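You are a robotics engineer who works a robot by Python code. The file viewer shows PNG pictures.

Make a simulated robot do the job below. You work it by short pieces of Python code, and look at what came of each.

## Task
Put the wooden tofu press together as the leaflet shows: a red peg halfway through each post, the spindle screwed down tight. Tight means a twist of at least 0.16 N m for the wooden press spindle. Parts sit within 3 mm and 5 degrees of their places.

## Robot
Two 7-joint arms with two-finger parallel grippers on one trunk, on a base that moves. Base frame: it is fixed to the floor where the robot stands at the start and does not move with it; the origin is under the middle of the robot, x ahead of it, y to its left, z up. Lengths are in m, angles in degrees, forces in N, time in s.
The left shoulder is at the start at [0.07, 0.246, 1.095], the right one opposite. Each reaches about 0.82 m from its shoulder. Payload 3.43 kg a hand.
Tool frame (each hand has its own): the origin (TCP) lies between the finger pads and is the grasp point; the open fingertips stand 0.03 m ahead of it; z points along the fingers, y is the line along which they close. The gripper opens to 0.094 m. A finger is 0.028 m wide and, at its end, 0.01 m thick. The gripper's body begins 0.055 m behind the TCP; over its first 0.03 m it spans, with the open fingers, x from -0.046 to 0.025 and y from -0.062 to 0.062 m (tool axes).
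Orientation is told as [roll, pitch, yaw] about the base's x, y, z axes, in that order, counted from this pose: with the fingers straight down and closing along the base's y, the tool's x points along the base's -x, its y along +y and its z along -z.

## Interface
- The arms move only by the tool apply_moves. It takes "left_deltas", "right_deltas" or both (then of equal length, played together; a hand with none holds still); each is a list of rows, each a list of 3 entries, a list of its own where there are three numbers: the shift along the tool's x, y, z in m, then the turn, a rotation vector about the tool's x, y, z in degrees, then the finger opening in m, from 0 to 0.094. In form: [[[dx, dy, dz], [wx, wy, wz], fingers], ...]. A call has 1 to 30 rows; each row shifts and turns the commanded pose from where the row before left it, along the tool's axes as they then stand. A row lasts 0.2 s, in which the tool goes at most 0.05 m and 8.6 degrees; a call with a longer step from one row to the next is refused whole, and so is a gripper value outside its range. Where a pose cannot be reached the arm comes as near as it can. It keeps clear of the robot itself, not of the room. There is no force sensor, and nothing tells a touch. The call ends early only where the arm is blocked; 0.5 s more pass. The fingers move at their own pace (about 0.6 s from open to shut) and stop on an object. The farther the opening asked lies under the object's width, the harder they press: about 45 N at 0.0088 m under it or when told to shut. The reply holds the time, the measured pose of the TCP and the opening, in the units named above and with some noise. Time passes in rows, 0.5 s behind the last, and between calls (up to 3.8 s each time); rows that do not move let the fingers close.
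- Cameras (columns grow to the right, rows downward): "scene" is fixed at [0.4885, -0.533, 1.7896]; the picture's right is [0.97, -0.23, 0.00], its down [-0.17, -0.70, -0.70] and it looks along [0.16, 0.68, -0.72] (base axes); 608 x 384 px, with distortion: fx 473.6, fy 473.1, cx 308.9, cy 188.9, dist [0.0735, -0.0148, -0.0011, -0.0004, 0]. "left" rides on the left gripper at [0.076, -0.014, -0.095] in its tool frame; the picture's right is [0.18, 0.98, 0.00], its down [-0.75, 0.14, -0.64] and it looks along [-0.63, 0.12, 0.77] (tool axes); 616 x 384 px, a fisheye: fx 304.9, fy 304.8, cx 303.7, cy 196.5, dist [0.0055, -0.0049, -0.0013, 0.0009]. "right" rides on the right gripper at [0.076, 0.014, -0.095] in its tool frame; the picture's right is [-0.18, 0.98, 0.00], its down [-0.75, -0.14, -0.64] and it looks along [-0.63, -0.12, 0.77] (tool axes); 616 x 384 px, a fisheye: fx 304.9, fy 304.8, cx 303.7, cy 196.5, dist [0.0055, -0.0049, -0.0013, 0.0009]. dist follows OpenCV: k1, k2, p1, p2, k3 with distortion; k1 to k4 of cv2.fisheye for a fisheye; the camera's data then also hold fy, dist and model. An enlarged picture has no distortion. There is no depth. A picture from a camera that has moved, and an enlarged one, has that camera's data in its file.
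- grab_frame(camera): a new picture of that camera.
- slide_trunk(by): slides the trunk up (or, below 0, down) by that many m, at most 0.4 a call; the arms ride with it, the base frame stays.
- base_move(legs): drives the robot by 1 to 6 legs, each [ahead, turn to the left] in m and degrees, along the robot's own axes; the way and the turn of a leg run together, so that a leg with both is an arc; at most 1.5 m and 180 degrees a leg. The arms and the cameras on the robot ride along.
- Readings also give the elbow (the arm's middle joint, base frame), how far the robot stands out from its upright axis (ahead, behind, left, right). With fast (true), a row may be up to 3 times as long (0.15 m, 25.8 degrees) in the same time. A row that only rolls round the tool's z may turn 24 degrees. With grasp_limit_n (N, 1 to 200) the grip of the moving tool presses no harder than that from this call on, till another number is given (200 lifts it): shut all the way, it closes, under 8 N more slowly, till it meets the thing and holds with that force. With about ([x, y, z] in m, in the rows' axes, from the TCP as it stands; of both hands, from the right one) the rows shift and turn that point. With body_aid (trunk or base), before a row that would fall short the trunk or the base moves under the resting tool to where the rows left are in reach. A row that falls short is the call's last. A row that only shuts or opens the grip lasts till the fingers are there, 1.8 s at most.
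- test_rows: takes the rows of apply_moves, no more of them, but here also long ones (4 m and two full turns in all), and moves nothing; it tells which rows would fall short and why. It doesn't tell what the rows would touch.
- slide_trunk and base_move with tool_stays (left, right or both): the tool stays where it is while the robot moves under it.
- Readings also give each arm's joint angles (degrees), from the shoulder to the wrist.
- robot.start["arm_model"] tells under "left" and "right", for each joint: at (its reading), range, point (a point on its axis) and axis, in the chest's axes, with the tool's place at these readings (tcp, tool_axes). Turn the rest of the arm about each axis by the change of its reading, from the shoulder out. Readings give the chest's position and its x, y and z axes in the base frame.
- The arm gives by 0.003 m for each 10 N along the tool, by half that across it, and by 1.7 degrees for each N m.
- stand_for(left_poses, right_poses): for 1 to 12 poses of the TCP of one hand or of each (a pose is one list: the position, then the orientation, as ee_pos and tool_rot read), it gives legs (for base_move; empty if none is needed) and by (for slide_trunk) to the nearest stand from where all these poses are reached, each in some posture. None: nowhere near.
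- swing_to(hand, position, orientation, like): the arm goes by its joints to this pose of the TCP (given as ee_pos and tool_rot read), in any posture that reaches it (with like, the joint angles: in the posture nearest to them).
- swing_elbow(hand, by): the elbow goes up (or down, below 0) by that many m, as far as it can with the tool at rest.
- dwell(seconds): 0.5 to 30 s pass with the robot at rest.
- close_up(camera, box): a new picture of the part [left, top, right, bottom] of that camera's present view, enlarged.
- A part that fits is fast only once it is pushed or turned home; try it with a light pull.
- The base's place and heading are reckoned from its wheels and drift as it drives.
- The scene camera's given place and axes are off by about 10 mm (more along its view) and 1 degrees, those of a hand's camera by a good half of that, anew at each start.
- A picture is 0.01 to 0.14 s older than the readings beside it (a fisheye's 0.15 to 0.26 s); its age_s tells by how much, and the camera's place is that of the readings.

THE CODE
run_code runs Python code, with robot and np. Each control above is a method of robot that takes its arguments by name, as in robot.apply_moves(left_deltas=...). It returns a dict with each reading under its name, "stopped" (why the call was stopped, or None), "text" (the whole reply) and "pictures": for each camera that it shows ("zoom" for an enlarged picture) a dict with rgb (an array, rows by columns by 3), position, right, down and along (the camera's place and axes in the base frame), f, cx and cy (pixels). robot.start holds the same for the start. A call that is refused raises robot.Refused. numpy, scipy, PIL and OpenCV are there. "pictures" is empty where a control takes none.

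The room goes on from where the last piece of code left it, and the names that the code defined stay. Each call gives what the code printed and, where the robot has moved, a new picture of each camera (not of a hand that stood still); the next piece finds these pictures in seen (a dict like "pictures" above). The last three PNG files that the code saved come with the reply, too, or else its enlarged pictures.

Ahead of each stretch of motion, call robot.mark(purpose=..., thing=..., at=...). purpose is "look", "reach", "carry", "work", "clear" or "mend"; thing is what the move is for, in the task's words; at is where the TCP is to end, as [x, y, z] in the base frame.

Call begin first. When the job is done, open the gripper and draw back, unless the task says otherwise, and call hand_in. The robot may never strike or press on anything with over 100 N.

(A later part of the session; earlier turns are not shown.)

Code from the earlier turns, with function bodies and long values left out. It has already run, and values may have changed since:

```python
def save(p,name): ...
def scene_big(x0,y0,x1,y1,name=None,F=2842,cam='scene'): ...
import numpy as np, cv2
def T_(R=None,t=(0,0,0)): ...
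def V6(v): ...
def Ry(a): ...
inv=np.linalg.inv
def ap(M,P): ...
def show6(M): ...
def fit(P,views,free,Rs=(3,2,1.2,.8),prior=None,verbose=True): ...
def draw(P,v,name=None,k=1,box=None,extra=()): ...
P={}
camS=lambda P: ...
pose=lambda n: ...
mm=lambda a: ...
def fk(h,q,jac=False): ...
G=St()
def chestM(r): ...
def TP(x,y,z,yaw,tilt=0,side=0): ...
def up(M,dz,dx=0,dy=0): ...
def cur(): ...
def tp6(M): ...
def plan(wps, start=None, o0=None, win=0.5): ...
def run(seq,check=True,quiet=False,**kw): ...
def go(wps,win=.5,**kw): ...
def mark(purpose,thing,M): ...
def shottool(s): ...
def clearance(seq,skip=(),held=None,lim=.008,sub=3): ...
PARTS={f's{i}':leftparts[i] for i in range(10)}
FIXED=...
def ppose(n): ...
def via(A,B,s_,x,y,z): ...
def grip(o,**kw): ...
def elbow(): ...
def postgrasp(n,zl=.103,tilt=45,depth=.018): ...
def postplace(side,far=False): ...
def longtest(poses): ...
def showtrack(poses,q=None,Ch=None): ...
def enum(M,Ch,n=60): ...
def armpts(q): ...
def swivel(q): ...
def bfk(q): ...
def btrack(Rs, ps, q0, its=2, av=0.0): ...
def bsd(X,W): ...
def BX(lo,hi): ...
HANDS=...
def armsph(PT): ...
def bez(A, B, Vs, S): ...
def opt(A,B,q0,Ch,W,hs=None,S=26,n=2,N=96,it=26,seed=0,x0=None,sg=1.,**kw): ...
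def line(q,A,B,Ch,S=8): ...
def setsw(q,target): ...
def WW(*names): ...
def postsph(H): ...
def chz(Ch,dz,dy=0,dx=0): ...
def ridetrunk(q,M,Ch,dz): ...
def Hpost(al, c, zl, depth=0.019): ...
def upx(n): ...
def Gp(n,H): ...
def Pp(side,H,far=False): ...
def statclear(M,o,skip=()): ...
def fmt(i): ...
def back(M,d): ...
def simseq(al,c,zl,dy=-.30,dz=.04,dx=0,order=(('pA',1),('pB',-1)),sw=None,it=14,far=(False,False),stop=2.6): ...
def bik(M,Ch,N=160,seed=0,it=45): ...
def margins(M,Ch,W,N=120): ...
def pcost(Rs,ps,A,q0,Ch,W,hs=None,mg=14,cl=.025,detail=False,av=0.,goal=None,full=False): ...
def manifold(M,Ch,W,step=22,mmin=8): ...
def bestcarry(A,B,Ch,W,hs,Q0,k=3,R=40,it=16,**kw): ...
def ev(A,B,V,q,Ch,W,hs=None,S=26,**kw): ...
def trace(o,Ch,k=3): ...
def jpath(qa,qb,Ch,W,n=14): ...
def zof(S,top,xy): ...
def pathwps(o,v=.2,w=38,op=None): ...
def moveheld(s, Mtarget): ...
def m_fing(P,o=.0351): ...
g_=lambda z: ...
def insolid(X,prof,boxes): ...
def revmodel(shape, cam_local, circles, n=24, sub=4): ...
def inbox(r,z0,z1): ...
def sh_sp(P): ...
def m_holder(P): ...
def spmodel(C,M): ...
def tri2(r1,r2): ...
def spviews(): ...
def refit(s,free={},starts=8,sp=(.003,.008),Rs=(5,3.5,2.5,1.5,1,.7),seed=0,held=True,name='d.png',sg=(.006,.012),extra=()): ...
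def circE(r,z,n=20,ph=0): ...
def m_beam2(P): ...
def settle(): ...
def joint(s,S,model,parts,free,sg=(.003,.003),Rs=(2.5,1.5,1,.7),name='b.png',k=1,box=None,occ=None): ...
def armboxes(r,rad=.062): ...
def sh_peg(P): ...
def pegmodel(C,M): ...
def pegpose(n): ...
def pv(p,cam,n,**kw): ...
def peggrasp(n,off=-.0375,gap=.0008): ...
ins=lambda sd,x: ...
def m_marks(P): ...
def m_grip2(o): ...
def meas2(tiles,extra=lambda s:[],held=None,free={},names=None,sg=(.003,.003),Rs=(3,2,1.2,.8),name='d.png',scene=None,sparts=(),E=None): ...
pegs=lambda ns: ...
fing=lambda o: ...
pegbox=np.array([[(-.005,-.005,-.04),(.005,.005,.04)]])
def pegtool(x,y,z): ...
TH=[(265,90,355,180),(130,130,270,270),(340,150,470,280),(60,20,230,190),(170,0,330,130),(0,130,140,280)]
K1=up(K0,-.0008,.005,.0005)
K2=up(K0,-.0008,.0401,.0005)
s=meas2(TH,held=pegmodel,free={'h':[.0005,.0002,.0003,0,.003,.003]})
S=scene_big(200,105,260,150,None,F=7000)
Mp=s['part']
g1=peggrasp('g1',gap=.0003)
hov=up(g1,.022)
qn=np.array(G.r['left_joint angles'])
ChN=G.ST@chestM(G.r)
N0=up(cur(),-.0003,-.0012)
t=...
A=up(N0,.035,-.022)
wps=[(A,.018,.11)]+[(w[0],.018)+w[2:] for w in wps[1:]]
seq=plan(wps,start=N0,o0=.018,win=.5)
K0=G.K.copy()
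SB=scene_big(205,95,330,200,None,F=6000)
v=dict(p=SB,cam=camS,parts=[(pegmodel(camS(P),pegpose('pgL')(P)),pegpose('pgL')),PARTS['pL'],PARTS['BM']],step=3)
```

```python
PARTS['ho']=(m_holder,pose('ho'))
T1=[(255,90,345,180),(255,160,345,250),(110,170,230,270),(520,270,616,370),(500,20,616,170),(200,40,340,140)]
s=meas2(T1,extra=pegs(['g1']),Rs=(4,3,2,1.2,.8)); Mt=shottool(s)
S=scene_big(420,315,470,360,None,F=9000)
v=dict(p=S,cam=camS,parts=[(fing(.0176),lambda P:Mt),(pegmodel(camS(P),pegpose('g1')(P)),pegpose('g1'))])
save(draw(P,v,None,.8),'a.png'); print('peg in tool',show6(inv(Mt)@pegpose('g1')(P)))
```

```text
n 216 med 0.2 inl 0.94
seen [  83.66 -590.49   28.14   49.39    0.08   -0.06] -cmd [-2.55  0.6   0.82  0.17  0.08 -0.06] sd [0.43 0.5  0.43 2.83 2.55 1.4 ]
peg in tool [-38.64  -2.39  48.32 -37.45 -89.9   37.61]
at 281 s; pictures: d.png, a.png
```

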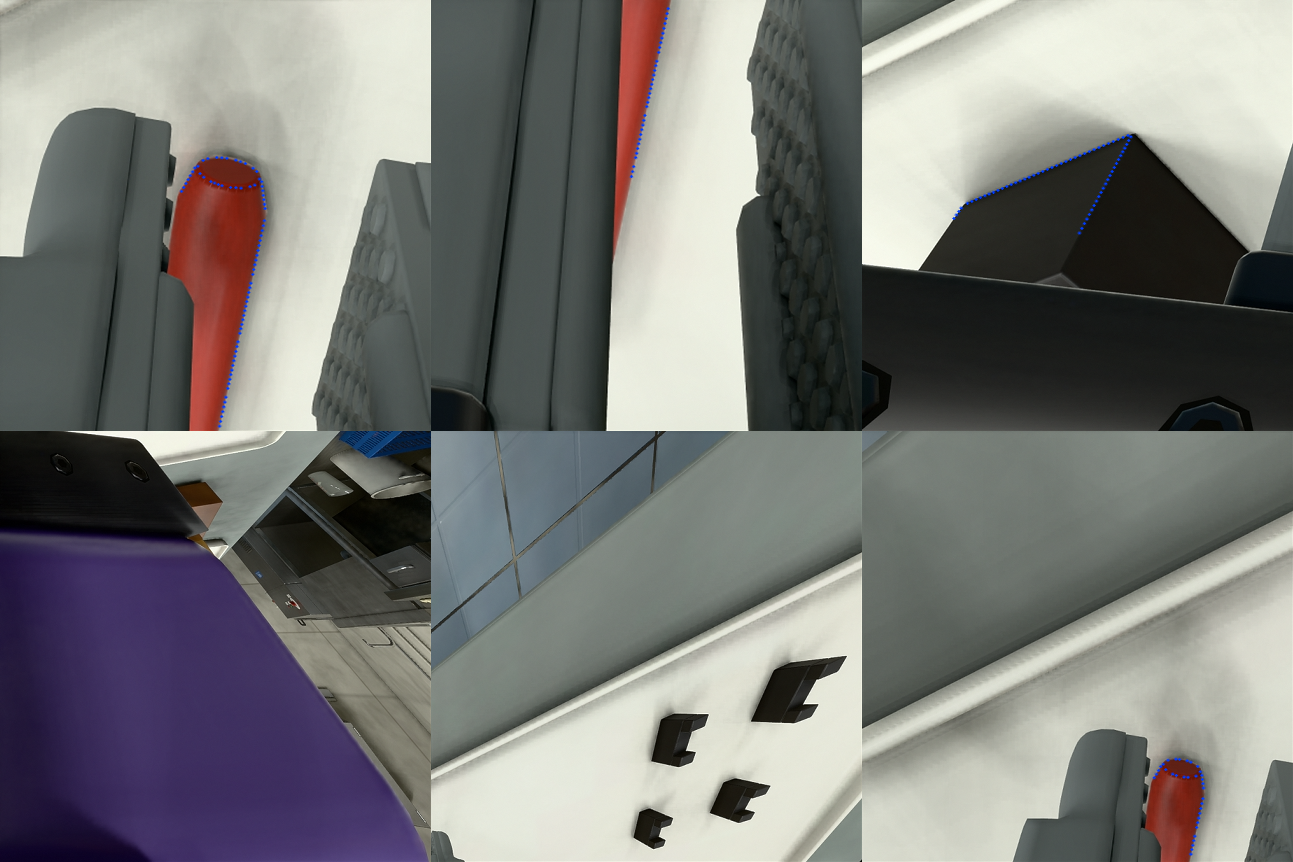

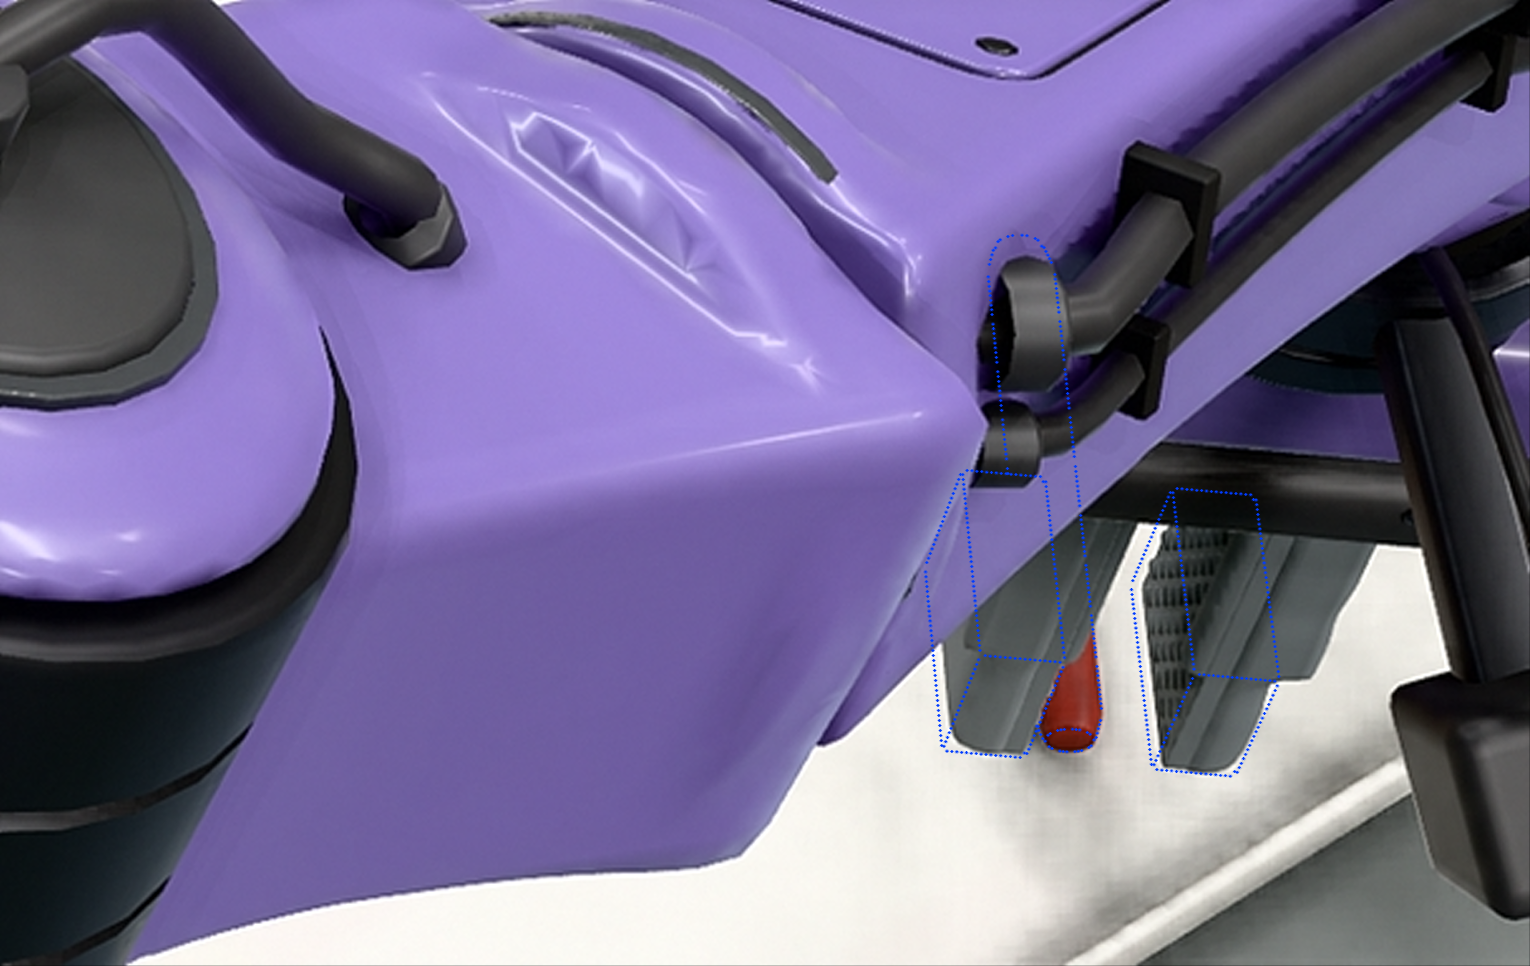

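```python
g1=peggrasp('g1',gap=.0001); d=g1[:3,3]-Mt[:3,3]; print(mm(d))
tg=up(cur(),d[2],d[0],d[1]); go([(up(tg,.012),.018,.04),(tg,.018,.025)],win=.3); settle(); print(show6(chestM(G.r)))
s=meas2(T1[:3]+T1[5:],extra=pegs(['g1'])); Mt=shottool(s)
S=scene_big(420,315,470,360,None,F=9000)
v=dict(p=S,cam=camS,parts=[(fing(.0176),lambda P:Mt),(pegmodel(camS(P),pegpose('g1')(P)),pegpose('g1'))])
save(draw(P,v,None,1.3,box=(1000,600,1800,1200)),'a.png'); print('peg in tool',show6(inv(Mt)@pegpose('g1')(P)))
```

```text
[  2.6  -0.6 -23. ]
t 282.6 cmd [  88.77 -591.7     4.29   49.22   -0.      0.  ] open 0.0176 
  read-cmd [ 0.02 -1.62 -0.28  0.28  0.02  0.44] fk-cmd [-0.25 -0.81 -1.11  0.43 -0.1   0.3 ] 
  q [84.3, 17.8, -58.5, 78.2, 108.3, -70.1, 61.1] chest [0.1458, -0.0752, 1.2541]
[ 145.7   -75.2  1254.1    -0.01    0.01  -69.23]
n 204 med 0.2 inl 0.94
seen [  87.03 -590.69    5.64   49.39    0.08   -0.05] -cmd [-1.74  1.01  1.35  0.17  0.08 -0.05] sd [0.38 0.43 0.61 2.86 2.53 1.65]
peg in tool [-36.62   0.27  25.81 -34.05 -89.9   34.22]
at 283 s; pictures: scene, left, d.png, a.png
```

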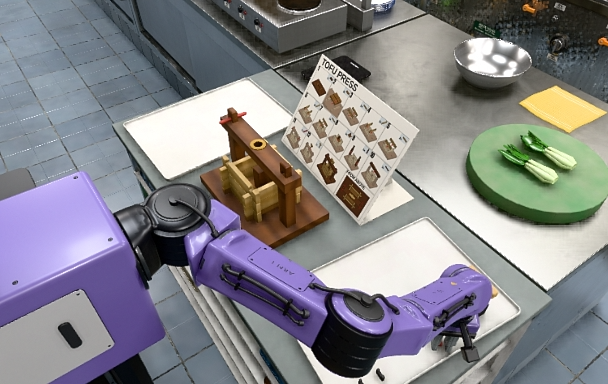

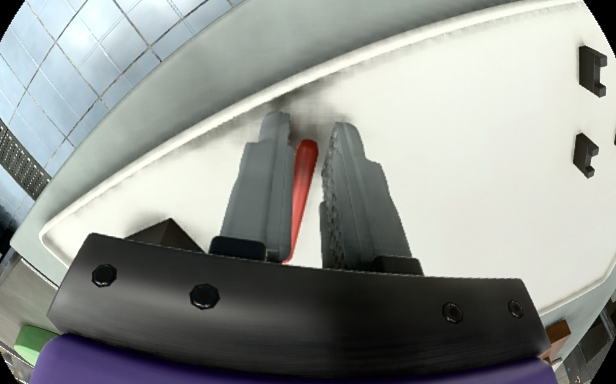

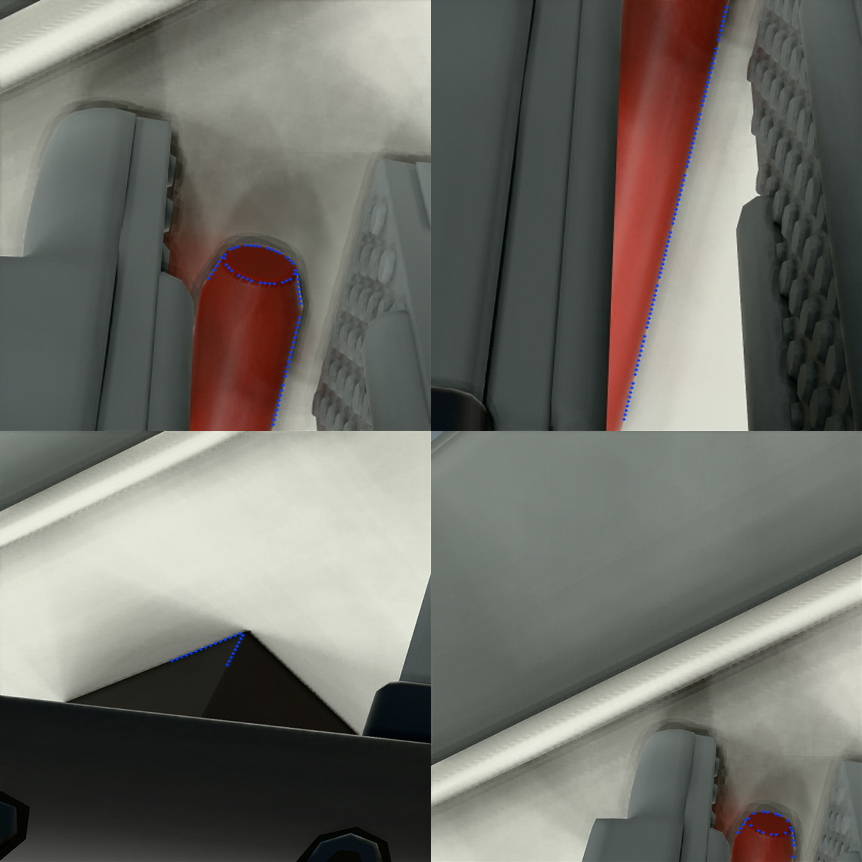

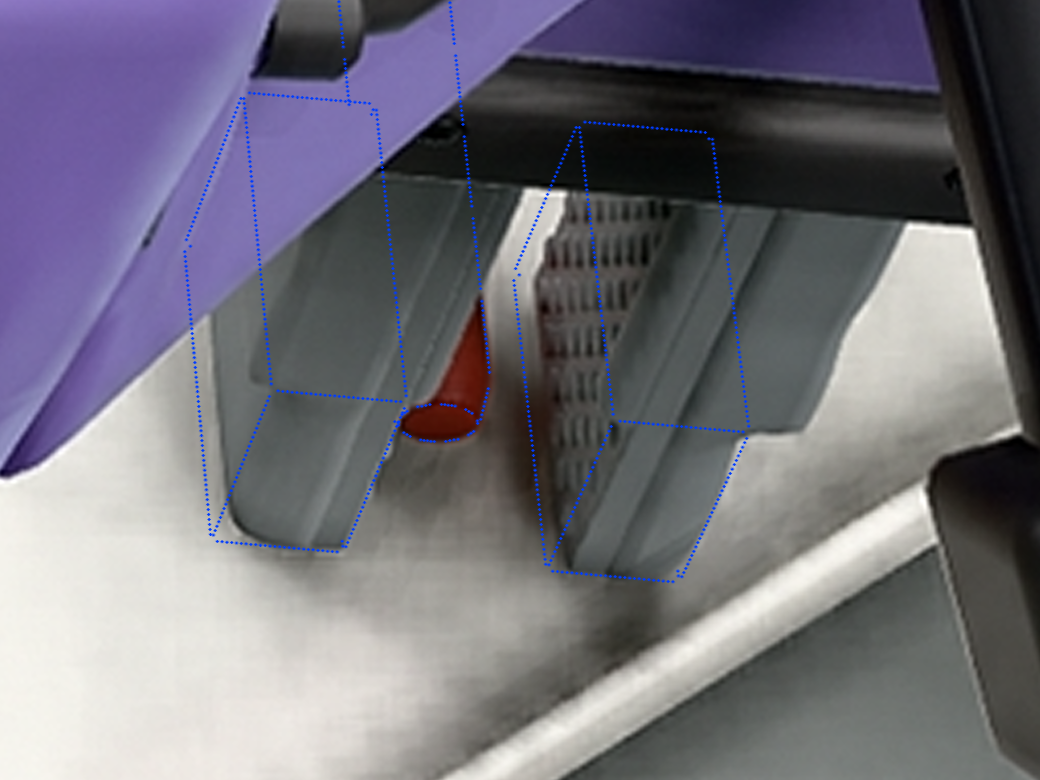

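```python
Hpre=inv(Mt)@pegpose('g1')(P)
grip(.005); settle()
P['h']=np.zeros(6); P['h'][:3]=[Hpre[0,3],0,Hpre[2,3]]; G.flip=T_(Ry(-90))
s=meas2([(265,90,355,180),T1[2]],held=pegmodel,free={'h':[.001,.0003,.0004,0,.003,.003]}); sPeg1=s
Hh=V6(P['h'])@G.flip
B=pegtool(-.073,-.1278,.1803); A=cur(); print(tp6(B))
qn=np.array(G.r['left_joint angles']); ChN=G.ST@chestM(G.r)
wps=[(up(A,.04),None,.12),(TP(.035,-.46,.14,32),None,.24),(TP(-.045,-.27,.235,12),None,.24),(TP(-.102,-.155,.238,2),None,.2),(B,None,.1)]
seq=plan(wps,win=.6); clearance(seq,held=(pegbox,Hh),lim=.03)
print(longtest([a[0] for a in seq]+[pegtool(0,-.128,.181)]))
print(fmt(pcost(np.array([[a[0][:3,:3] for a in seq]]),np.array([[a[0][:3,3] for a in seq]]),A,qn,ChN,WW('L','R','beam'),None,detail=True,av=.3)[0]))
```

```text
grip 0.0085 None t 283.9
n 44 med 0.21 inl 0.98
h [-37.2   -0.11  25.79   0.    -0.    -0.02] sd [0.26 0.19 0.39 0.   2.99 2.86]
seen [  87.82 -589.65    4.33   49.24    0.01    0.01] -cmd [-0.95  2.05  0.04  0.02  0.01  0.01] sd [1.38 0.62 2.72 2.96 2.95 2.97]
[-110.2  -127.8   206.09    0.     -0.      0.  ]
rows 19 clear {('grip', 'table'): (0.5, 0), ('grip', 'rimR'): (6.7, 0), ('grip', 'holder'): (20.0, 0), ('held', 'table'): (-0.1, 0), ('held', 'rimR'): (21.9, 0), ('held', 'pR'): (16.8, 15), ('held', 'BM'): (9.6, 18)}
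every row is in reach
c=1.69 len=0.59 rot=49.0 dq=187.0 m=[67, 33, 46, 11, 45, 60, 98] E=0.0 arm=82.0 hand=57.0 self=60.0 q=[102, 59, -97, 135, 119, -101, -74] j6=71.0
at 284 s; pictures: scene, left, d.png
```

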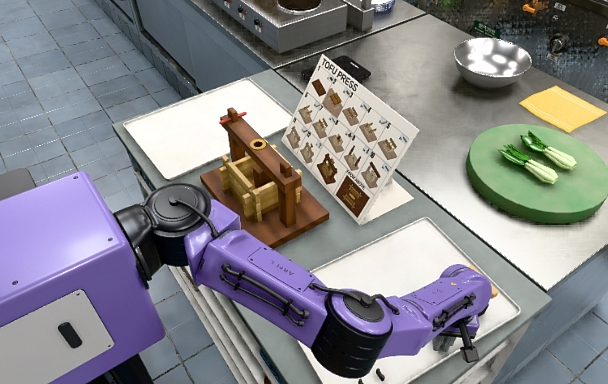

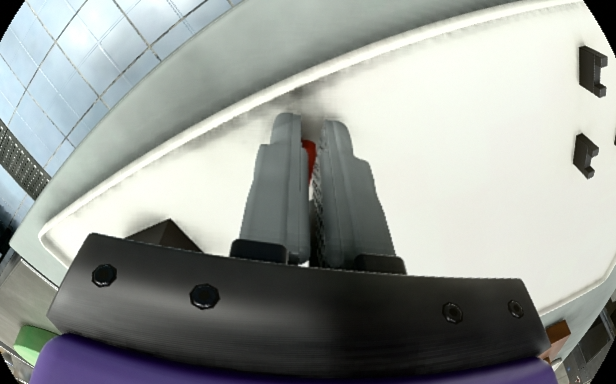

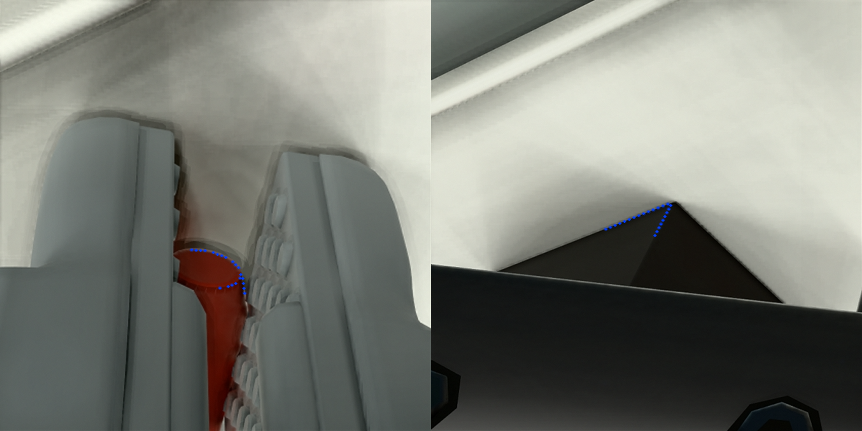

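```python
mark('carry','red peg',pegtool(0,-.1278,.1803)); run(seq); settle(); print(elbow())
G.E=np.eye(4)
TH2=[(265,90,355,180),(340,130,480,270),(390,30,560,200),(300,0,460,130),(470,130,616,290),(190,0,310,130)]
s=meas2(TH2,held=pegmodel,free={'h':[.0005,.0002,.0003,0,.003,.003]})
S=scene_big(245,150,305,200,None,F=7000); Mp=s['part']; Mt=shottool(s)
save(draw(P,dict(p=S,cam=camS,parts=[(pegmodel(camS(P),Mp),lambda P:Mp),PARTS['pR'],PARTS['BM']]),None,1),'a.png')
print('peg',mm(ap(Mp,(0,0,-.04))),mm(ap(Mp,(0,0,.04))))
```

```text
t 288.6 cmd [-110.2  -127.8   206.09   -0.     -0.      0.  ] open 0.0085 
  read-cmd [ 0.55 -2.58  2.22  0.2  -0.2   0.26] fk-cmd [-0.1  -3.25  1.6   0.22 -0.21  0.29] 
  q [100.5, 58.8, -96.5, 135.4, 119.7, -101.5, -73.3] chest [0.1464, -0.076, 1.2541]
[ -55.2 -458.8  428.2]
n 1994 med 0.75 inl 0.8
h [-37.3   -0.09  25.77  -0.     0.    -0.02] sd [0.21 0.15 0.28 0.   2.98 2.78]
seen [-109.19 -126.9   207.69    0.18    0.22    0.28] -cmd [1.01 0.9  1.6  0.18 0.22 0.28] sd [0.15 0.13 0.15 0.43 0.52 0.3 ]
peg [-111.8 -126.9  181.9] [ -31.8 -126.6  182.2]
at 289 s; pictures: scene, left, d.png, a.png
```

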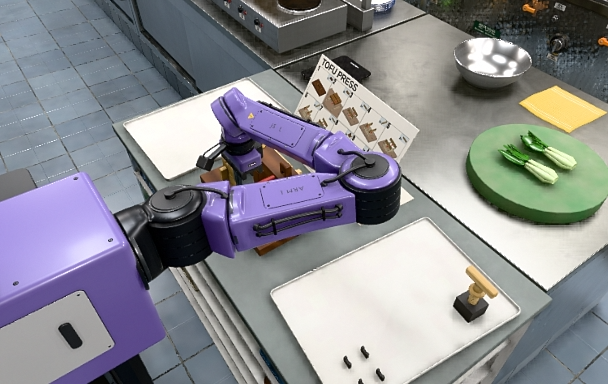

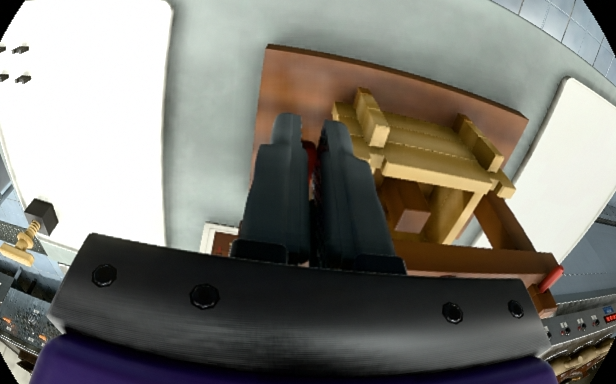

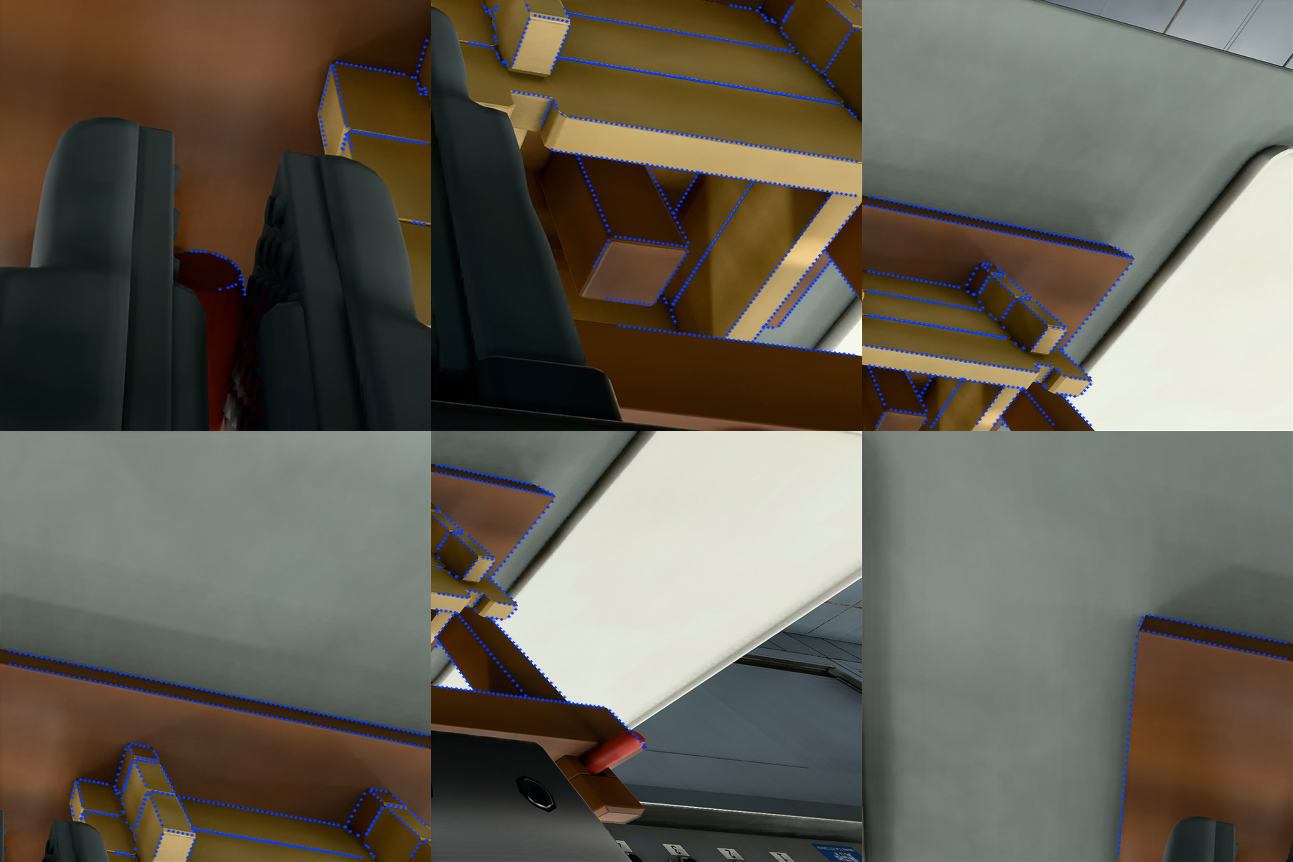

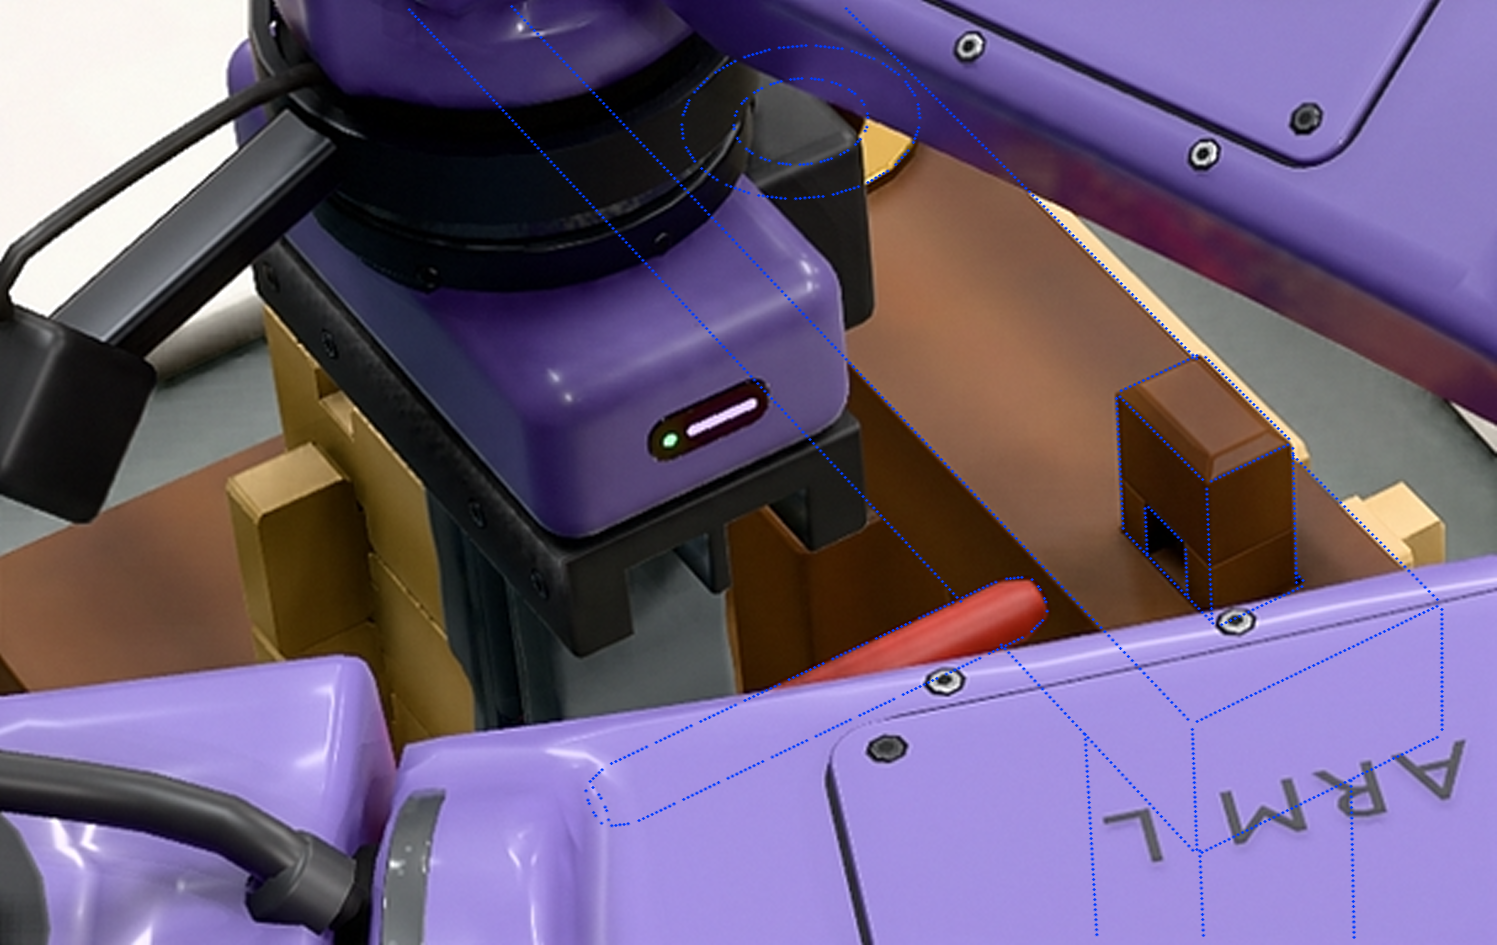

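```python
K0=cur(); K1=up(K0,-.0013,.010,-.0011); K2=up(K0,-.0013,.032,-.0011)
go([(K1,None,.03),(K2,None,.025)],win=.4); settle()
s=meas2(TH2,held=pegmodel,free={'h':[.0005,.0002,.0003,0,.003,.003]})
S=scene_big(245,150,305,200,None,F=7000); Mp=s['part']
save(draw(P,dict(p=S,cam=camS,parts=[(pegmodel(camS(P),Mp),lambda P:Mp),PARTS['pR'],PARTS['BM']]),None,2,box=(800,280,1490,760)),'a.png')
print('peg',mm(ap(Mp,(0,0,-.04))),mm(ap(Mp,(0,0,.04))))
```

```text
t 291.1 cmd [ -78.2  -128.9   204.79   -0.     -0.      0.  ] open 0.0085 
  read-cmd [-1.32 -3.27  2.32  0.3  -0.2   0.26] fk-cmd [-0.37 -2.48  2.28  0.36 -0.2   0.28] 
  q [101.4, 57.7, -96.6, 130.6, 118.6, -100.4, -67.9] chest [0.1464, -0.0761, 1.254]
n 2540 med 0.74 inl 0.76
h [-37.26  -0.07  25.77   0.    -0.    -0.01] sd [0.22 0.15 0.28 0.   2.98 2.78]
seen [ -78.22 -127.72  206.8     0.18    0.21    0.28] -cmd [-0.02  1.18  2.01  0.18  0.21  0.28] sd [0.11 0.1  0.11 0.34 0.4  0.26]
peg [ -80.9 -127.7  181. ] [  -0.9 -127.4  181.3]
at 292 s; pictures: scene, left, d.png, a.png
```

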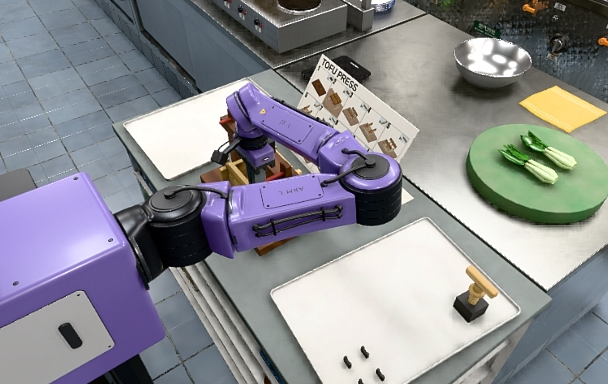

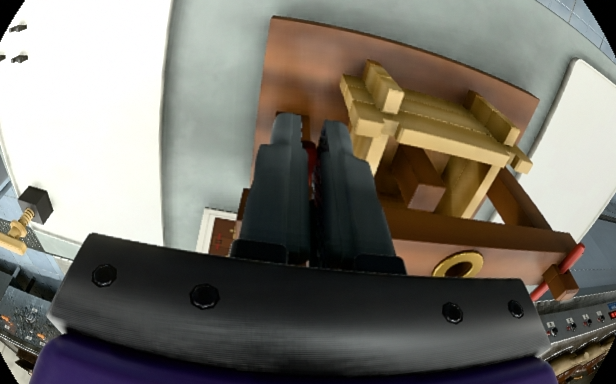

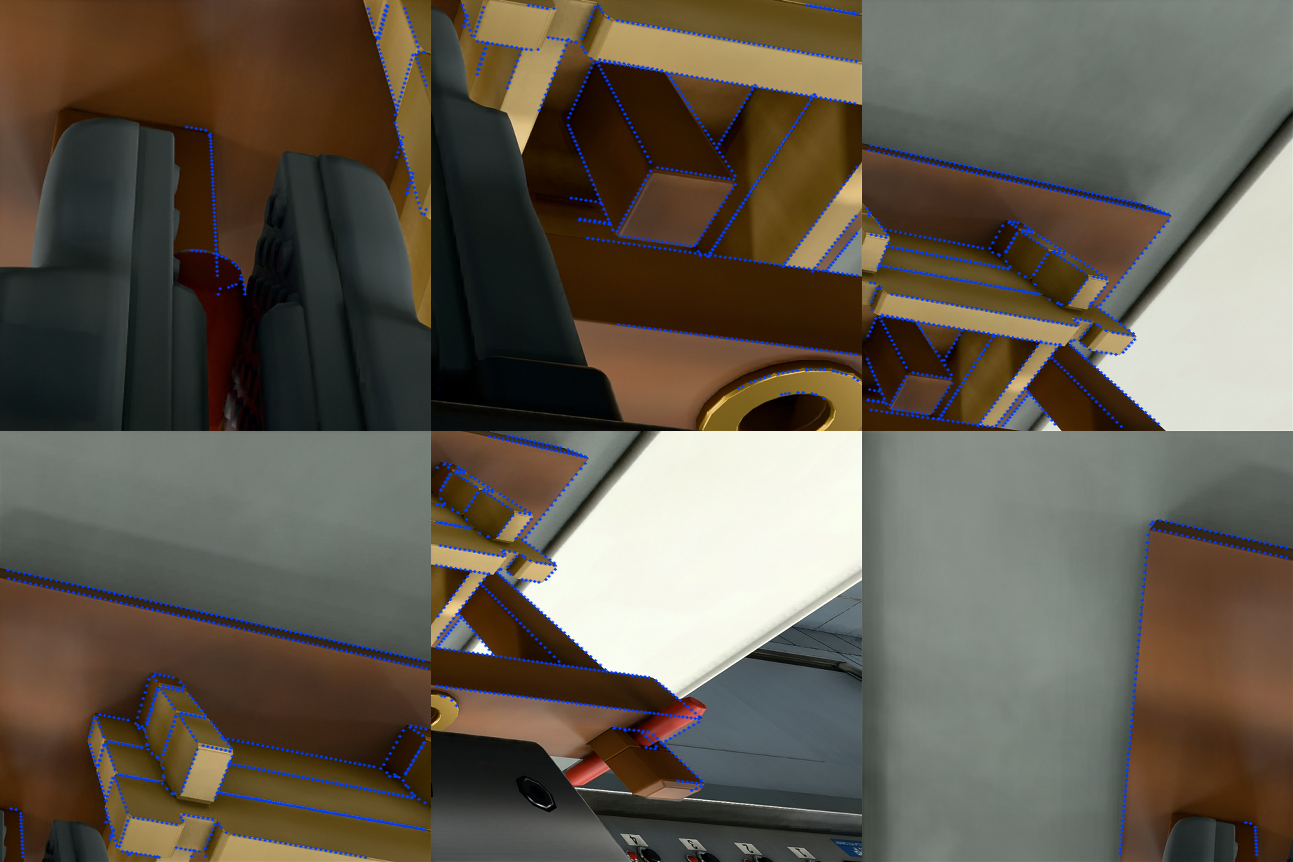

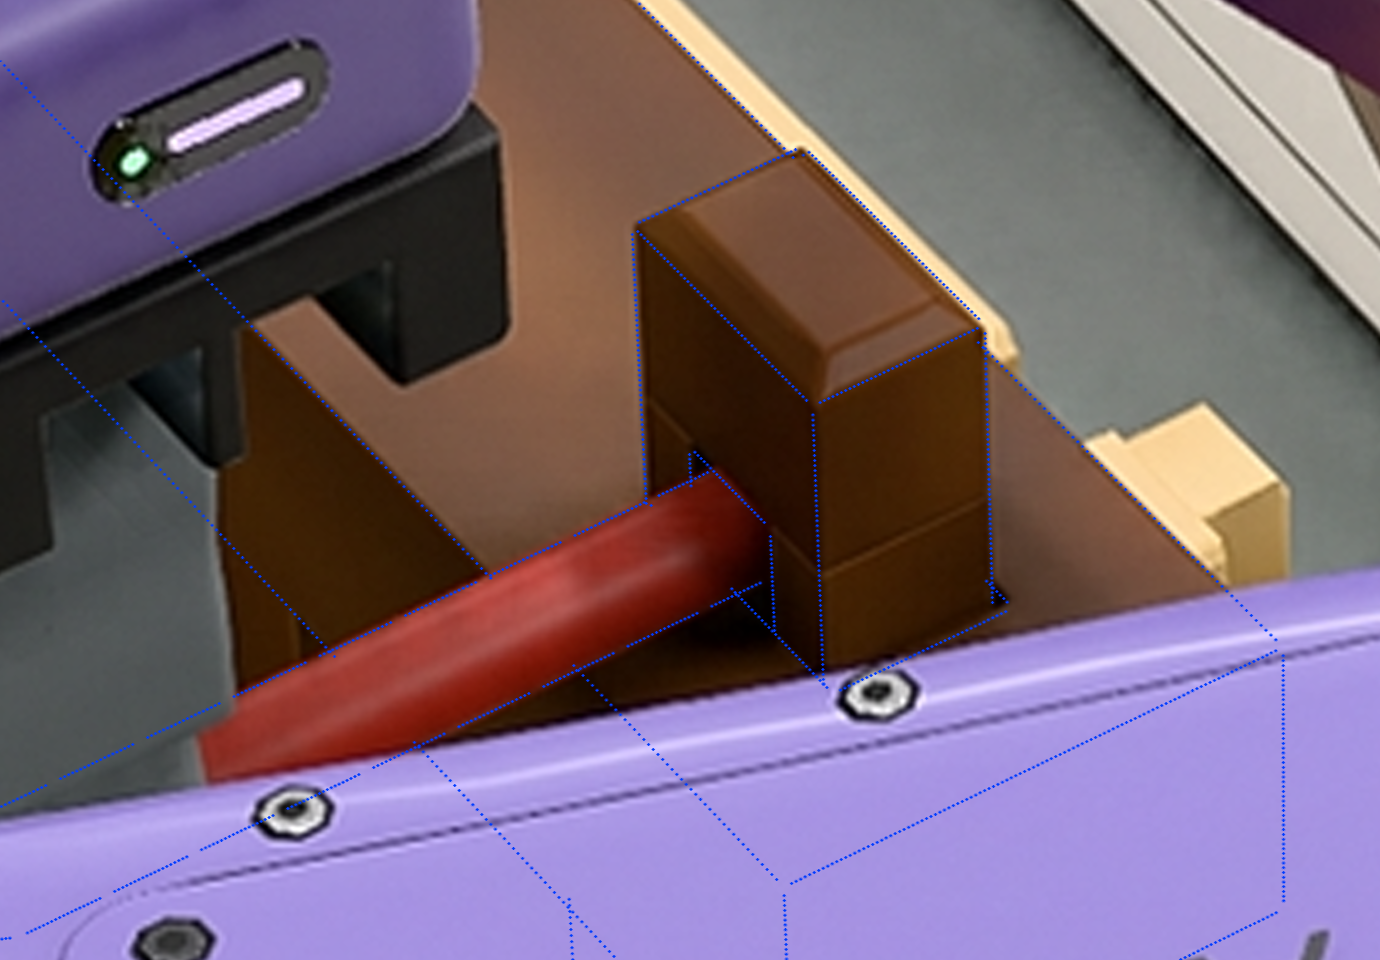

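```python
K0=cur(); go([(up(K0,0,.0408,0),None,.03)],win=.4); settle()
s=meas2(TH2,held=pegmodel,free={'h':[.0005,.0002,.0003,0,.003,.003]})
S=scene_big(255,150,315,200,None,F=7000); Mp=s['part']
save(draw(P,dict(p=S,cam=camS,parts=[(pegmodel(camS(P),Mp),lambda P:Mp),PARTS['pR'],PARTS['BM']]),None,1),'a.png')
print('peg',mm(ap(Mp,(0,0,-.04))),mm(ap(Mp,(0,0,.04))))
```

```text
t 294.0 cmd [ -37.4  -128.9   204.79   -0.     -0.      0.  ] open 0.0085 
  read-cmd [ 0.03 -1.9   0.62  0.2  -0.1   0.26] fk-cmd [-0.78 -3.21  0.87  0.19 -0.12  0.4 ] 
  q [102.8, 57.5, -96.8, 123.8, 117.2, -99.4, -61.2] chest [0.1466, -0.0759, 1.254]
n 2835 med 0.63 inl 0.82
h [-37.12  -0.08  25.8    0.    -0.    -0.01] sd [0.21 0.15 0.28 0.   2.97 2.78]
seen [ -37.3  -128.41  206.16    0.15    0.26    0.3 ] -cmd [0.1  0.49 1.37 0.15 0.26 0.3 ] sd [0.09 0.08 0.08 0.29 0.33 0.22]
peg [ -40.1 -128.4  180.3] [  39.9 -128.1  180.7]
at 294 s; pictures: scene, left, d.png, a.png
```

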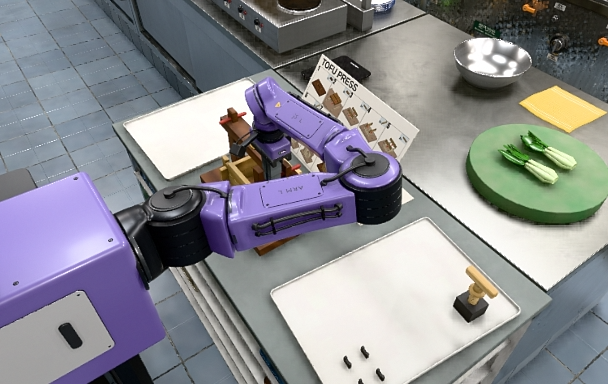

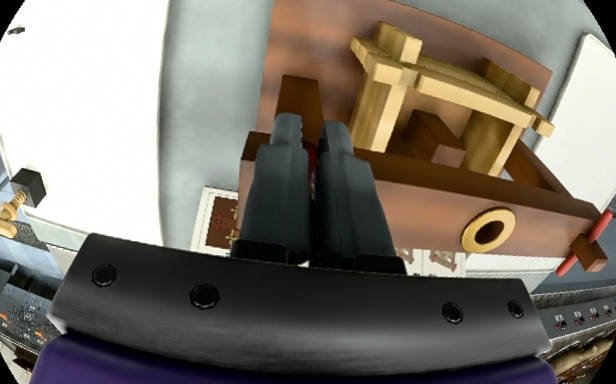

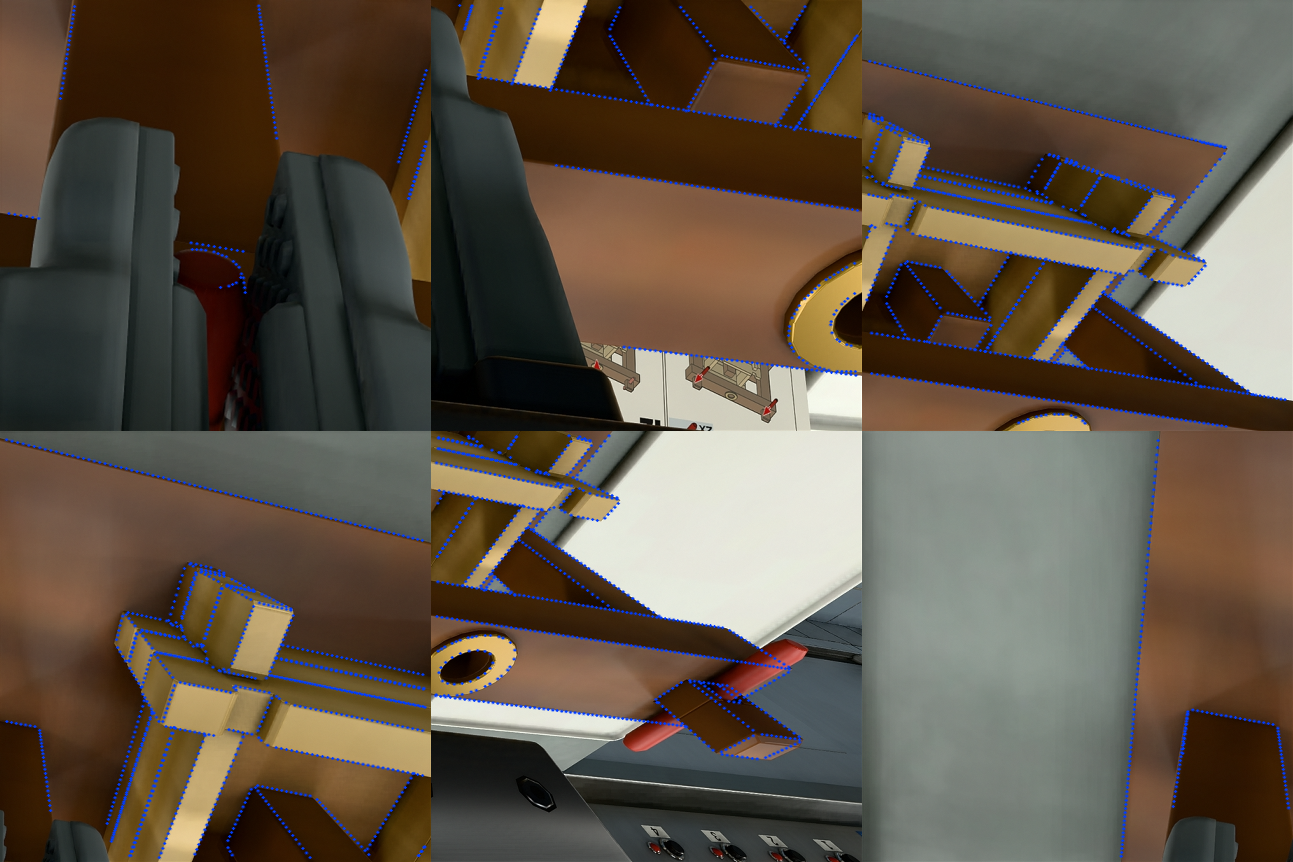

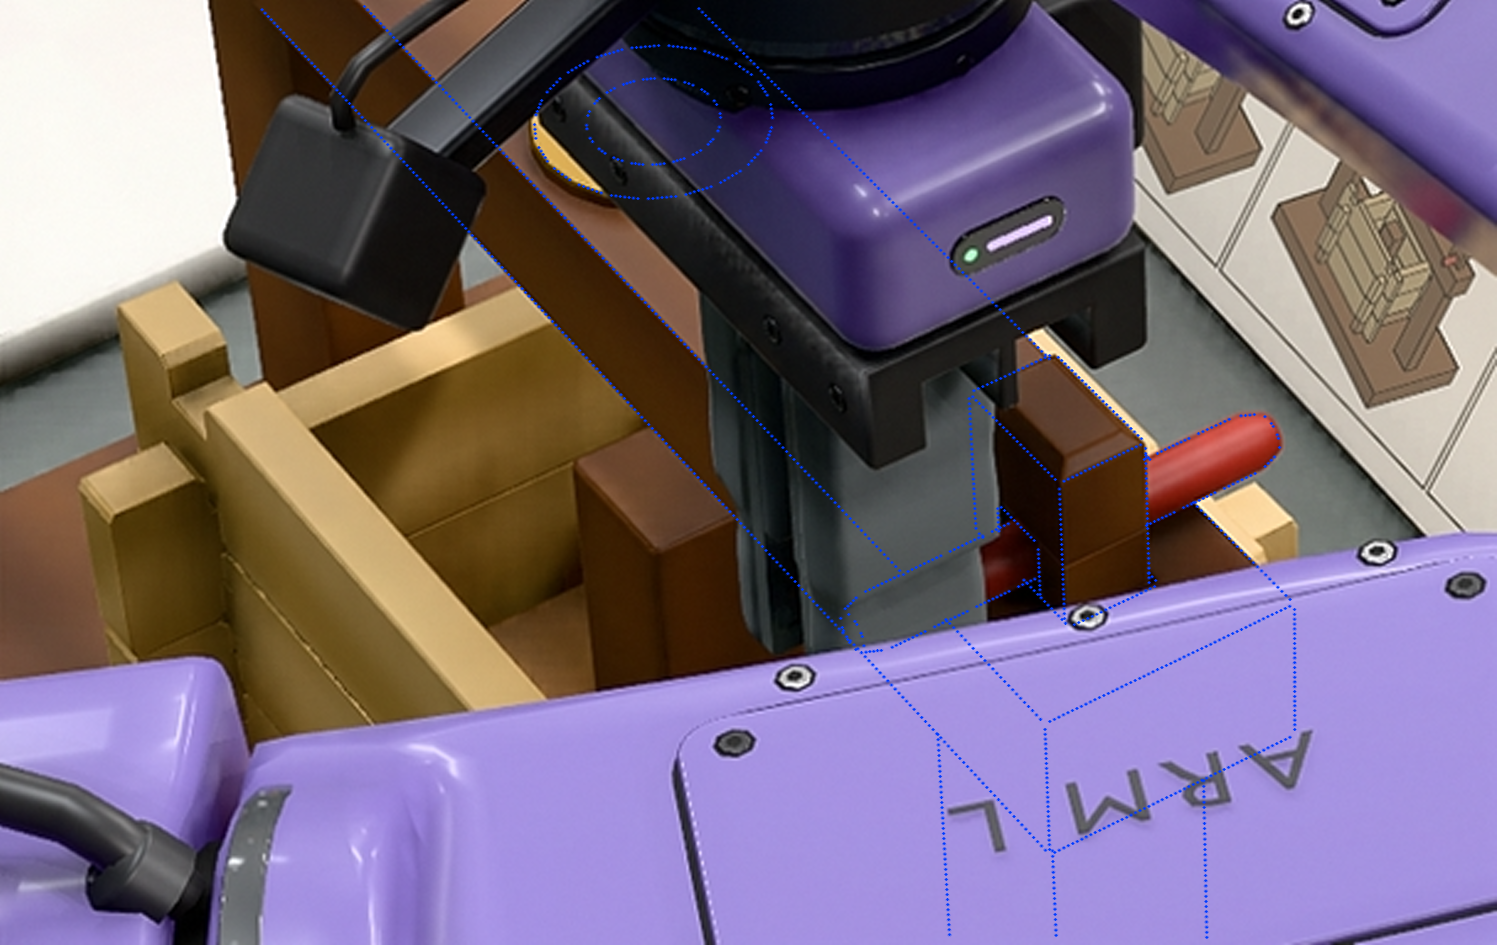

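```python
print(P['lid'],show6(ppose('LL')))
qn=np.array(G.r['left_joint angles']); ChN=G.ST@chestM(G.r)
def selfcl(q):
    F=fk('left',q); X,r=armsph(bfk(np.array(q)[None])[3]); c=ap(F,HANDS[-1,:3]); return (np.linalg.norm(X[0,:6]-c,axis=1)-r[:6]-HANDS[-1,3]).min()
for z in (.31,.23):
    M=TP(0,0,z,45); Qm=manifold(M,ChN,WW('L','R','beam'),step=22,mmin=4); print('z',z)
    for q in sorted([q for q in Qm if q[5]<0],key=swivel):
        sc=min(selfcl(np.r_[q[:6],a]) for a in range(-170,171,10)); print('  ',q.round().astype(int).tolist(),'sw',round(swivel(q)),'elb',mm(ap(ChN,armpts(q)[1])),'self',round(sc*1000))
```

```text
[0.1052 0.0124 0.0296 0.0822] [-0.03 -0.24 12.46 -0.23 -0.08 -0.66]
z 0.31
   [2, 133, 23, 92, 68, -83, -7] sw 42 elb [ -99.3 -307.   592.7] self 21
   [-5, 123, 19, 92, 85, -93, -9] sw 57 elb [ -68.7 -324.3  553.2] self 10
   [-12, 112, 16, 92, 102, -105, -9] sw 72 elb [ -46.2 -332.4  508.4] self -3
   [-21, 103, 16, 92, 117, -117, -5] sw 84 elb [ -33.2 -332.2  464.9] self -16
   [-35, 96, 24, 92, 128, -126, -1] sw 93 elb [ -28.4 -328.2  435.1] self -25
   [-52, 94, 39, 92, 134, -130, 1] sw 97 elb [ -27.4 -325.4  422. ] self -29
   [122, 86, -136, 92, 135, -130, 2] sw 97 elb [ -27.3 -324.8  419.7] self -30
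   [105, 87, -120, 92, 137, -132, 3] sw 99 elb [ -27.2 -323.5  414.4] self -32
   [88, 88, -103, 92, 139, -134, 4] sw 100 elb [ -27.1 -322.5  410.6] self -33
   [71, 88, -87, 92, 140, -135, 5] sw 101 elb [ -27.1 -321.6  407.4] self -34
   [53, 87, -70, 92, 142, -136, 6] sw 102 elb [ -27.1 -320.6  404.1] self -35
   [36, 87, -54, 92, 144, -137, 7] sw 103 elb [ -27.3 -319.3  400. ] self -36
   [19, 86, -38, 92, 147, -140, 8] sw 105 elb [ -27.6 -317.2  393.6] self -38
   [3, 83, -24, 92, 154, -145, 13] sw 109 elb [ -28.7 -312.7  381.1] self -42
z 0.23
   [17, 141, 29, 95, 45, -61, -5] sw 22 elb [-126.3 -251.4  603.2] self 46
   [10, 132, 25, 95, 63, -68, -12] sw 36 elb [ -93.3 -280.8  578.6] self 38
   [2, 121, 23, 95, 80, -78, -16] sw 51 elb [ -64.6 -305.8  542.7] self 28
   [-7, 111, 22, 95, 96, -89, -16] sw 65 elb [ -43.5 -323.2  499.7] self 15
   [-20, 103, 28, 95, 109, -99, -14] sw 76 elb [ -32.2 -331.8  460.1] self 4
   [-37, 98, 40, 95, 117, -105, -12] sw 83 elb [ -28.2 -334.2  435.1] self -3
   [136, 83, -134, 95, 119, -107, -11] sw 85 elb [ -27.5 -334.5  428.4] self -5
   [-54, 96, 55, 95, 121, -109, -11] sw 87 elb [ -27.  -334.6  421.3] self -7
   [118, 84, -119, 95, 123, -110, -10] sw 88 elb [ -26.8 -334.6  417.1] self -9
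   [101, 85, -103, 95, 125, -112, -9] sw 90 elb [ -26.5 -334.5  409. ] self -11
   [83, 85, -86, 95, 128, -114, -8] sw 92 elb [ -26.5 -334.2  401.9] self -13
   [66, 85, -70, 95, 130, -116, -7] sw 94 elb [ -26.6 -333.7  394.5] self -15
   [48, 84, -55, 95, 134, -119, -5] sw 97 elb [ -27.  -332.8  385.4] self -18
   [31, 82, -40, 95, 139, -123, -3] sw 101 elb [ -28.3 -331.   371.8] self -22
   [15, 78, -28, 95, 148, -130, 2] sw 107 elb [ -31.8 -326.7  349.3] self -29
at 294 s; pictures: none, as the robot has not moved
```

```python
def spgrasp(yaw): M=V6(P['sp']); c=ap(M,(0,0,.059)); return TP(*c,yaw)
def yawrange(z,a,b,n): return [TP(0,0,z,y) for y in np.linspace(a,b,n)]
for yaw in (84.8,-95.2):
    gS=spgrasp(yaw); pre=[up(cur(),.04,-.02),TP(.05,-.33,.25,yaw*.5),up(gS,.04),gS,up(gS,.06)]
    for z in (.32,.28,.24):
        for a,b in ((180,-90),(135,-45),(50,-130)):
            t=longtest(pre+[TP(.08,-.3,.3,(yaw+a)/2),TP(0,-.05,.35,a)]+yawrange(z,a,b,7)); print(yaw,z,a,b,t[:230])
```

```text
84.8 0.32 180 -90 every row is in reach
84.8 0.32 135 -45 every row is in reach
84.8 0.32 50 -130 every row is in reach
84.8 0.28 180 -90 every row is in reach
84.8 0.28 135 -45 every row is in reach
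84.8 0.28 50 -130 every row is in reach
84.8 0.24 180 -90 every row is in reach
84.8 0.24 135 -45 every row is in reach
84.8 0.24 50 -130 every row is in reach
-95.2 0.32 180 -90 every row is in reach
-95.2 0.32 135 -45 every row is in reach
-95.2 0.32 50 -130 every row is in reach
-95.2 0.28 180 -90 every row is in reach
-95.2 0.28 135 -45 every row is in reach
-95.2 0.28 50 -130 every row is in reach
-95.2 0.24 180 -90 every row is in reach
-95.2 0.24 135 -45 every row is in reach
-95.2 0.24 50 -130 every row is in reach
at 294 s; pictures: scene
```

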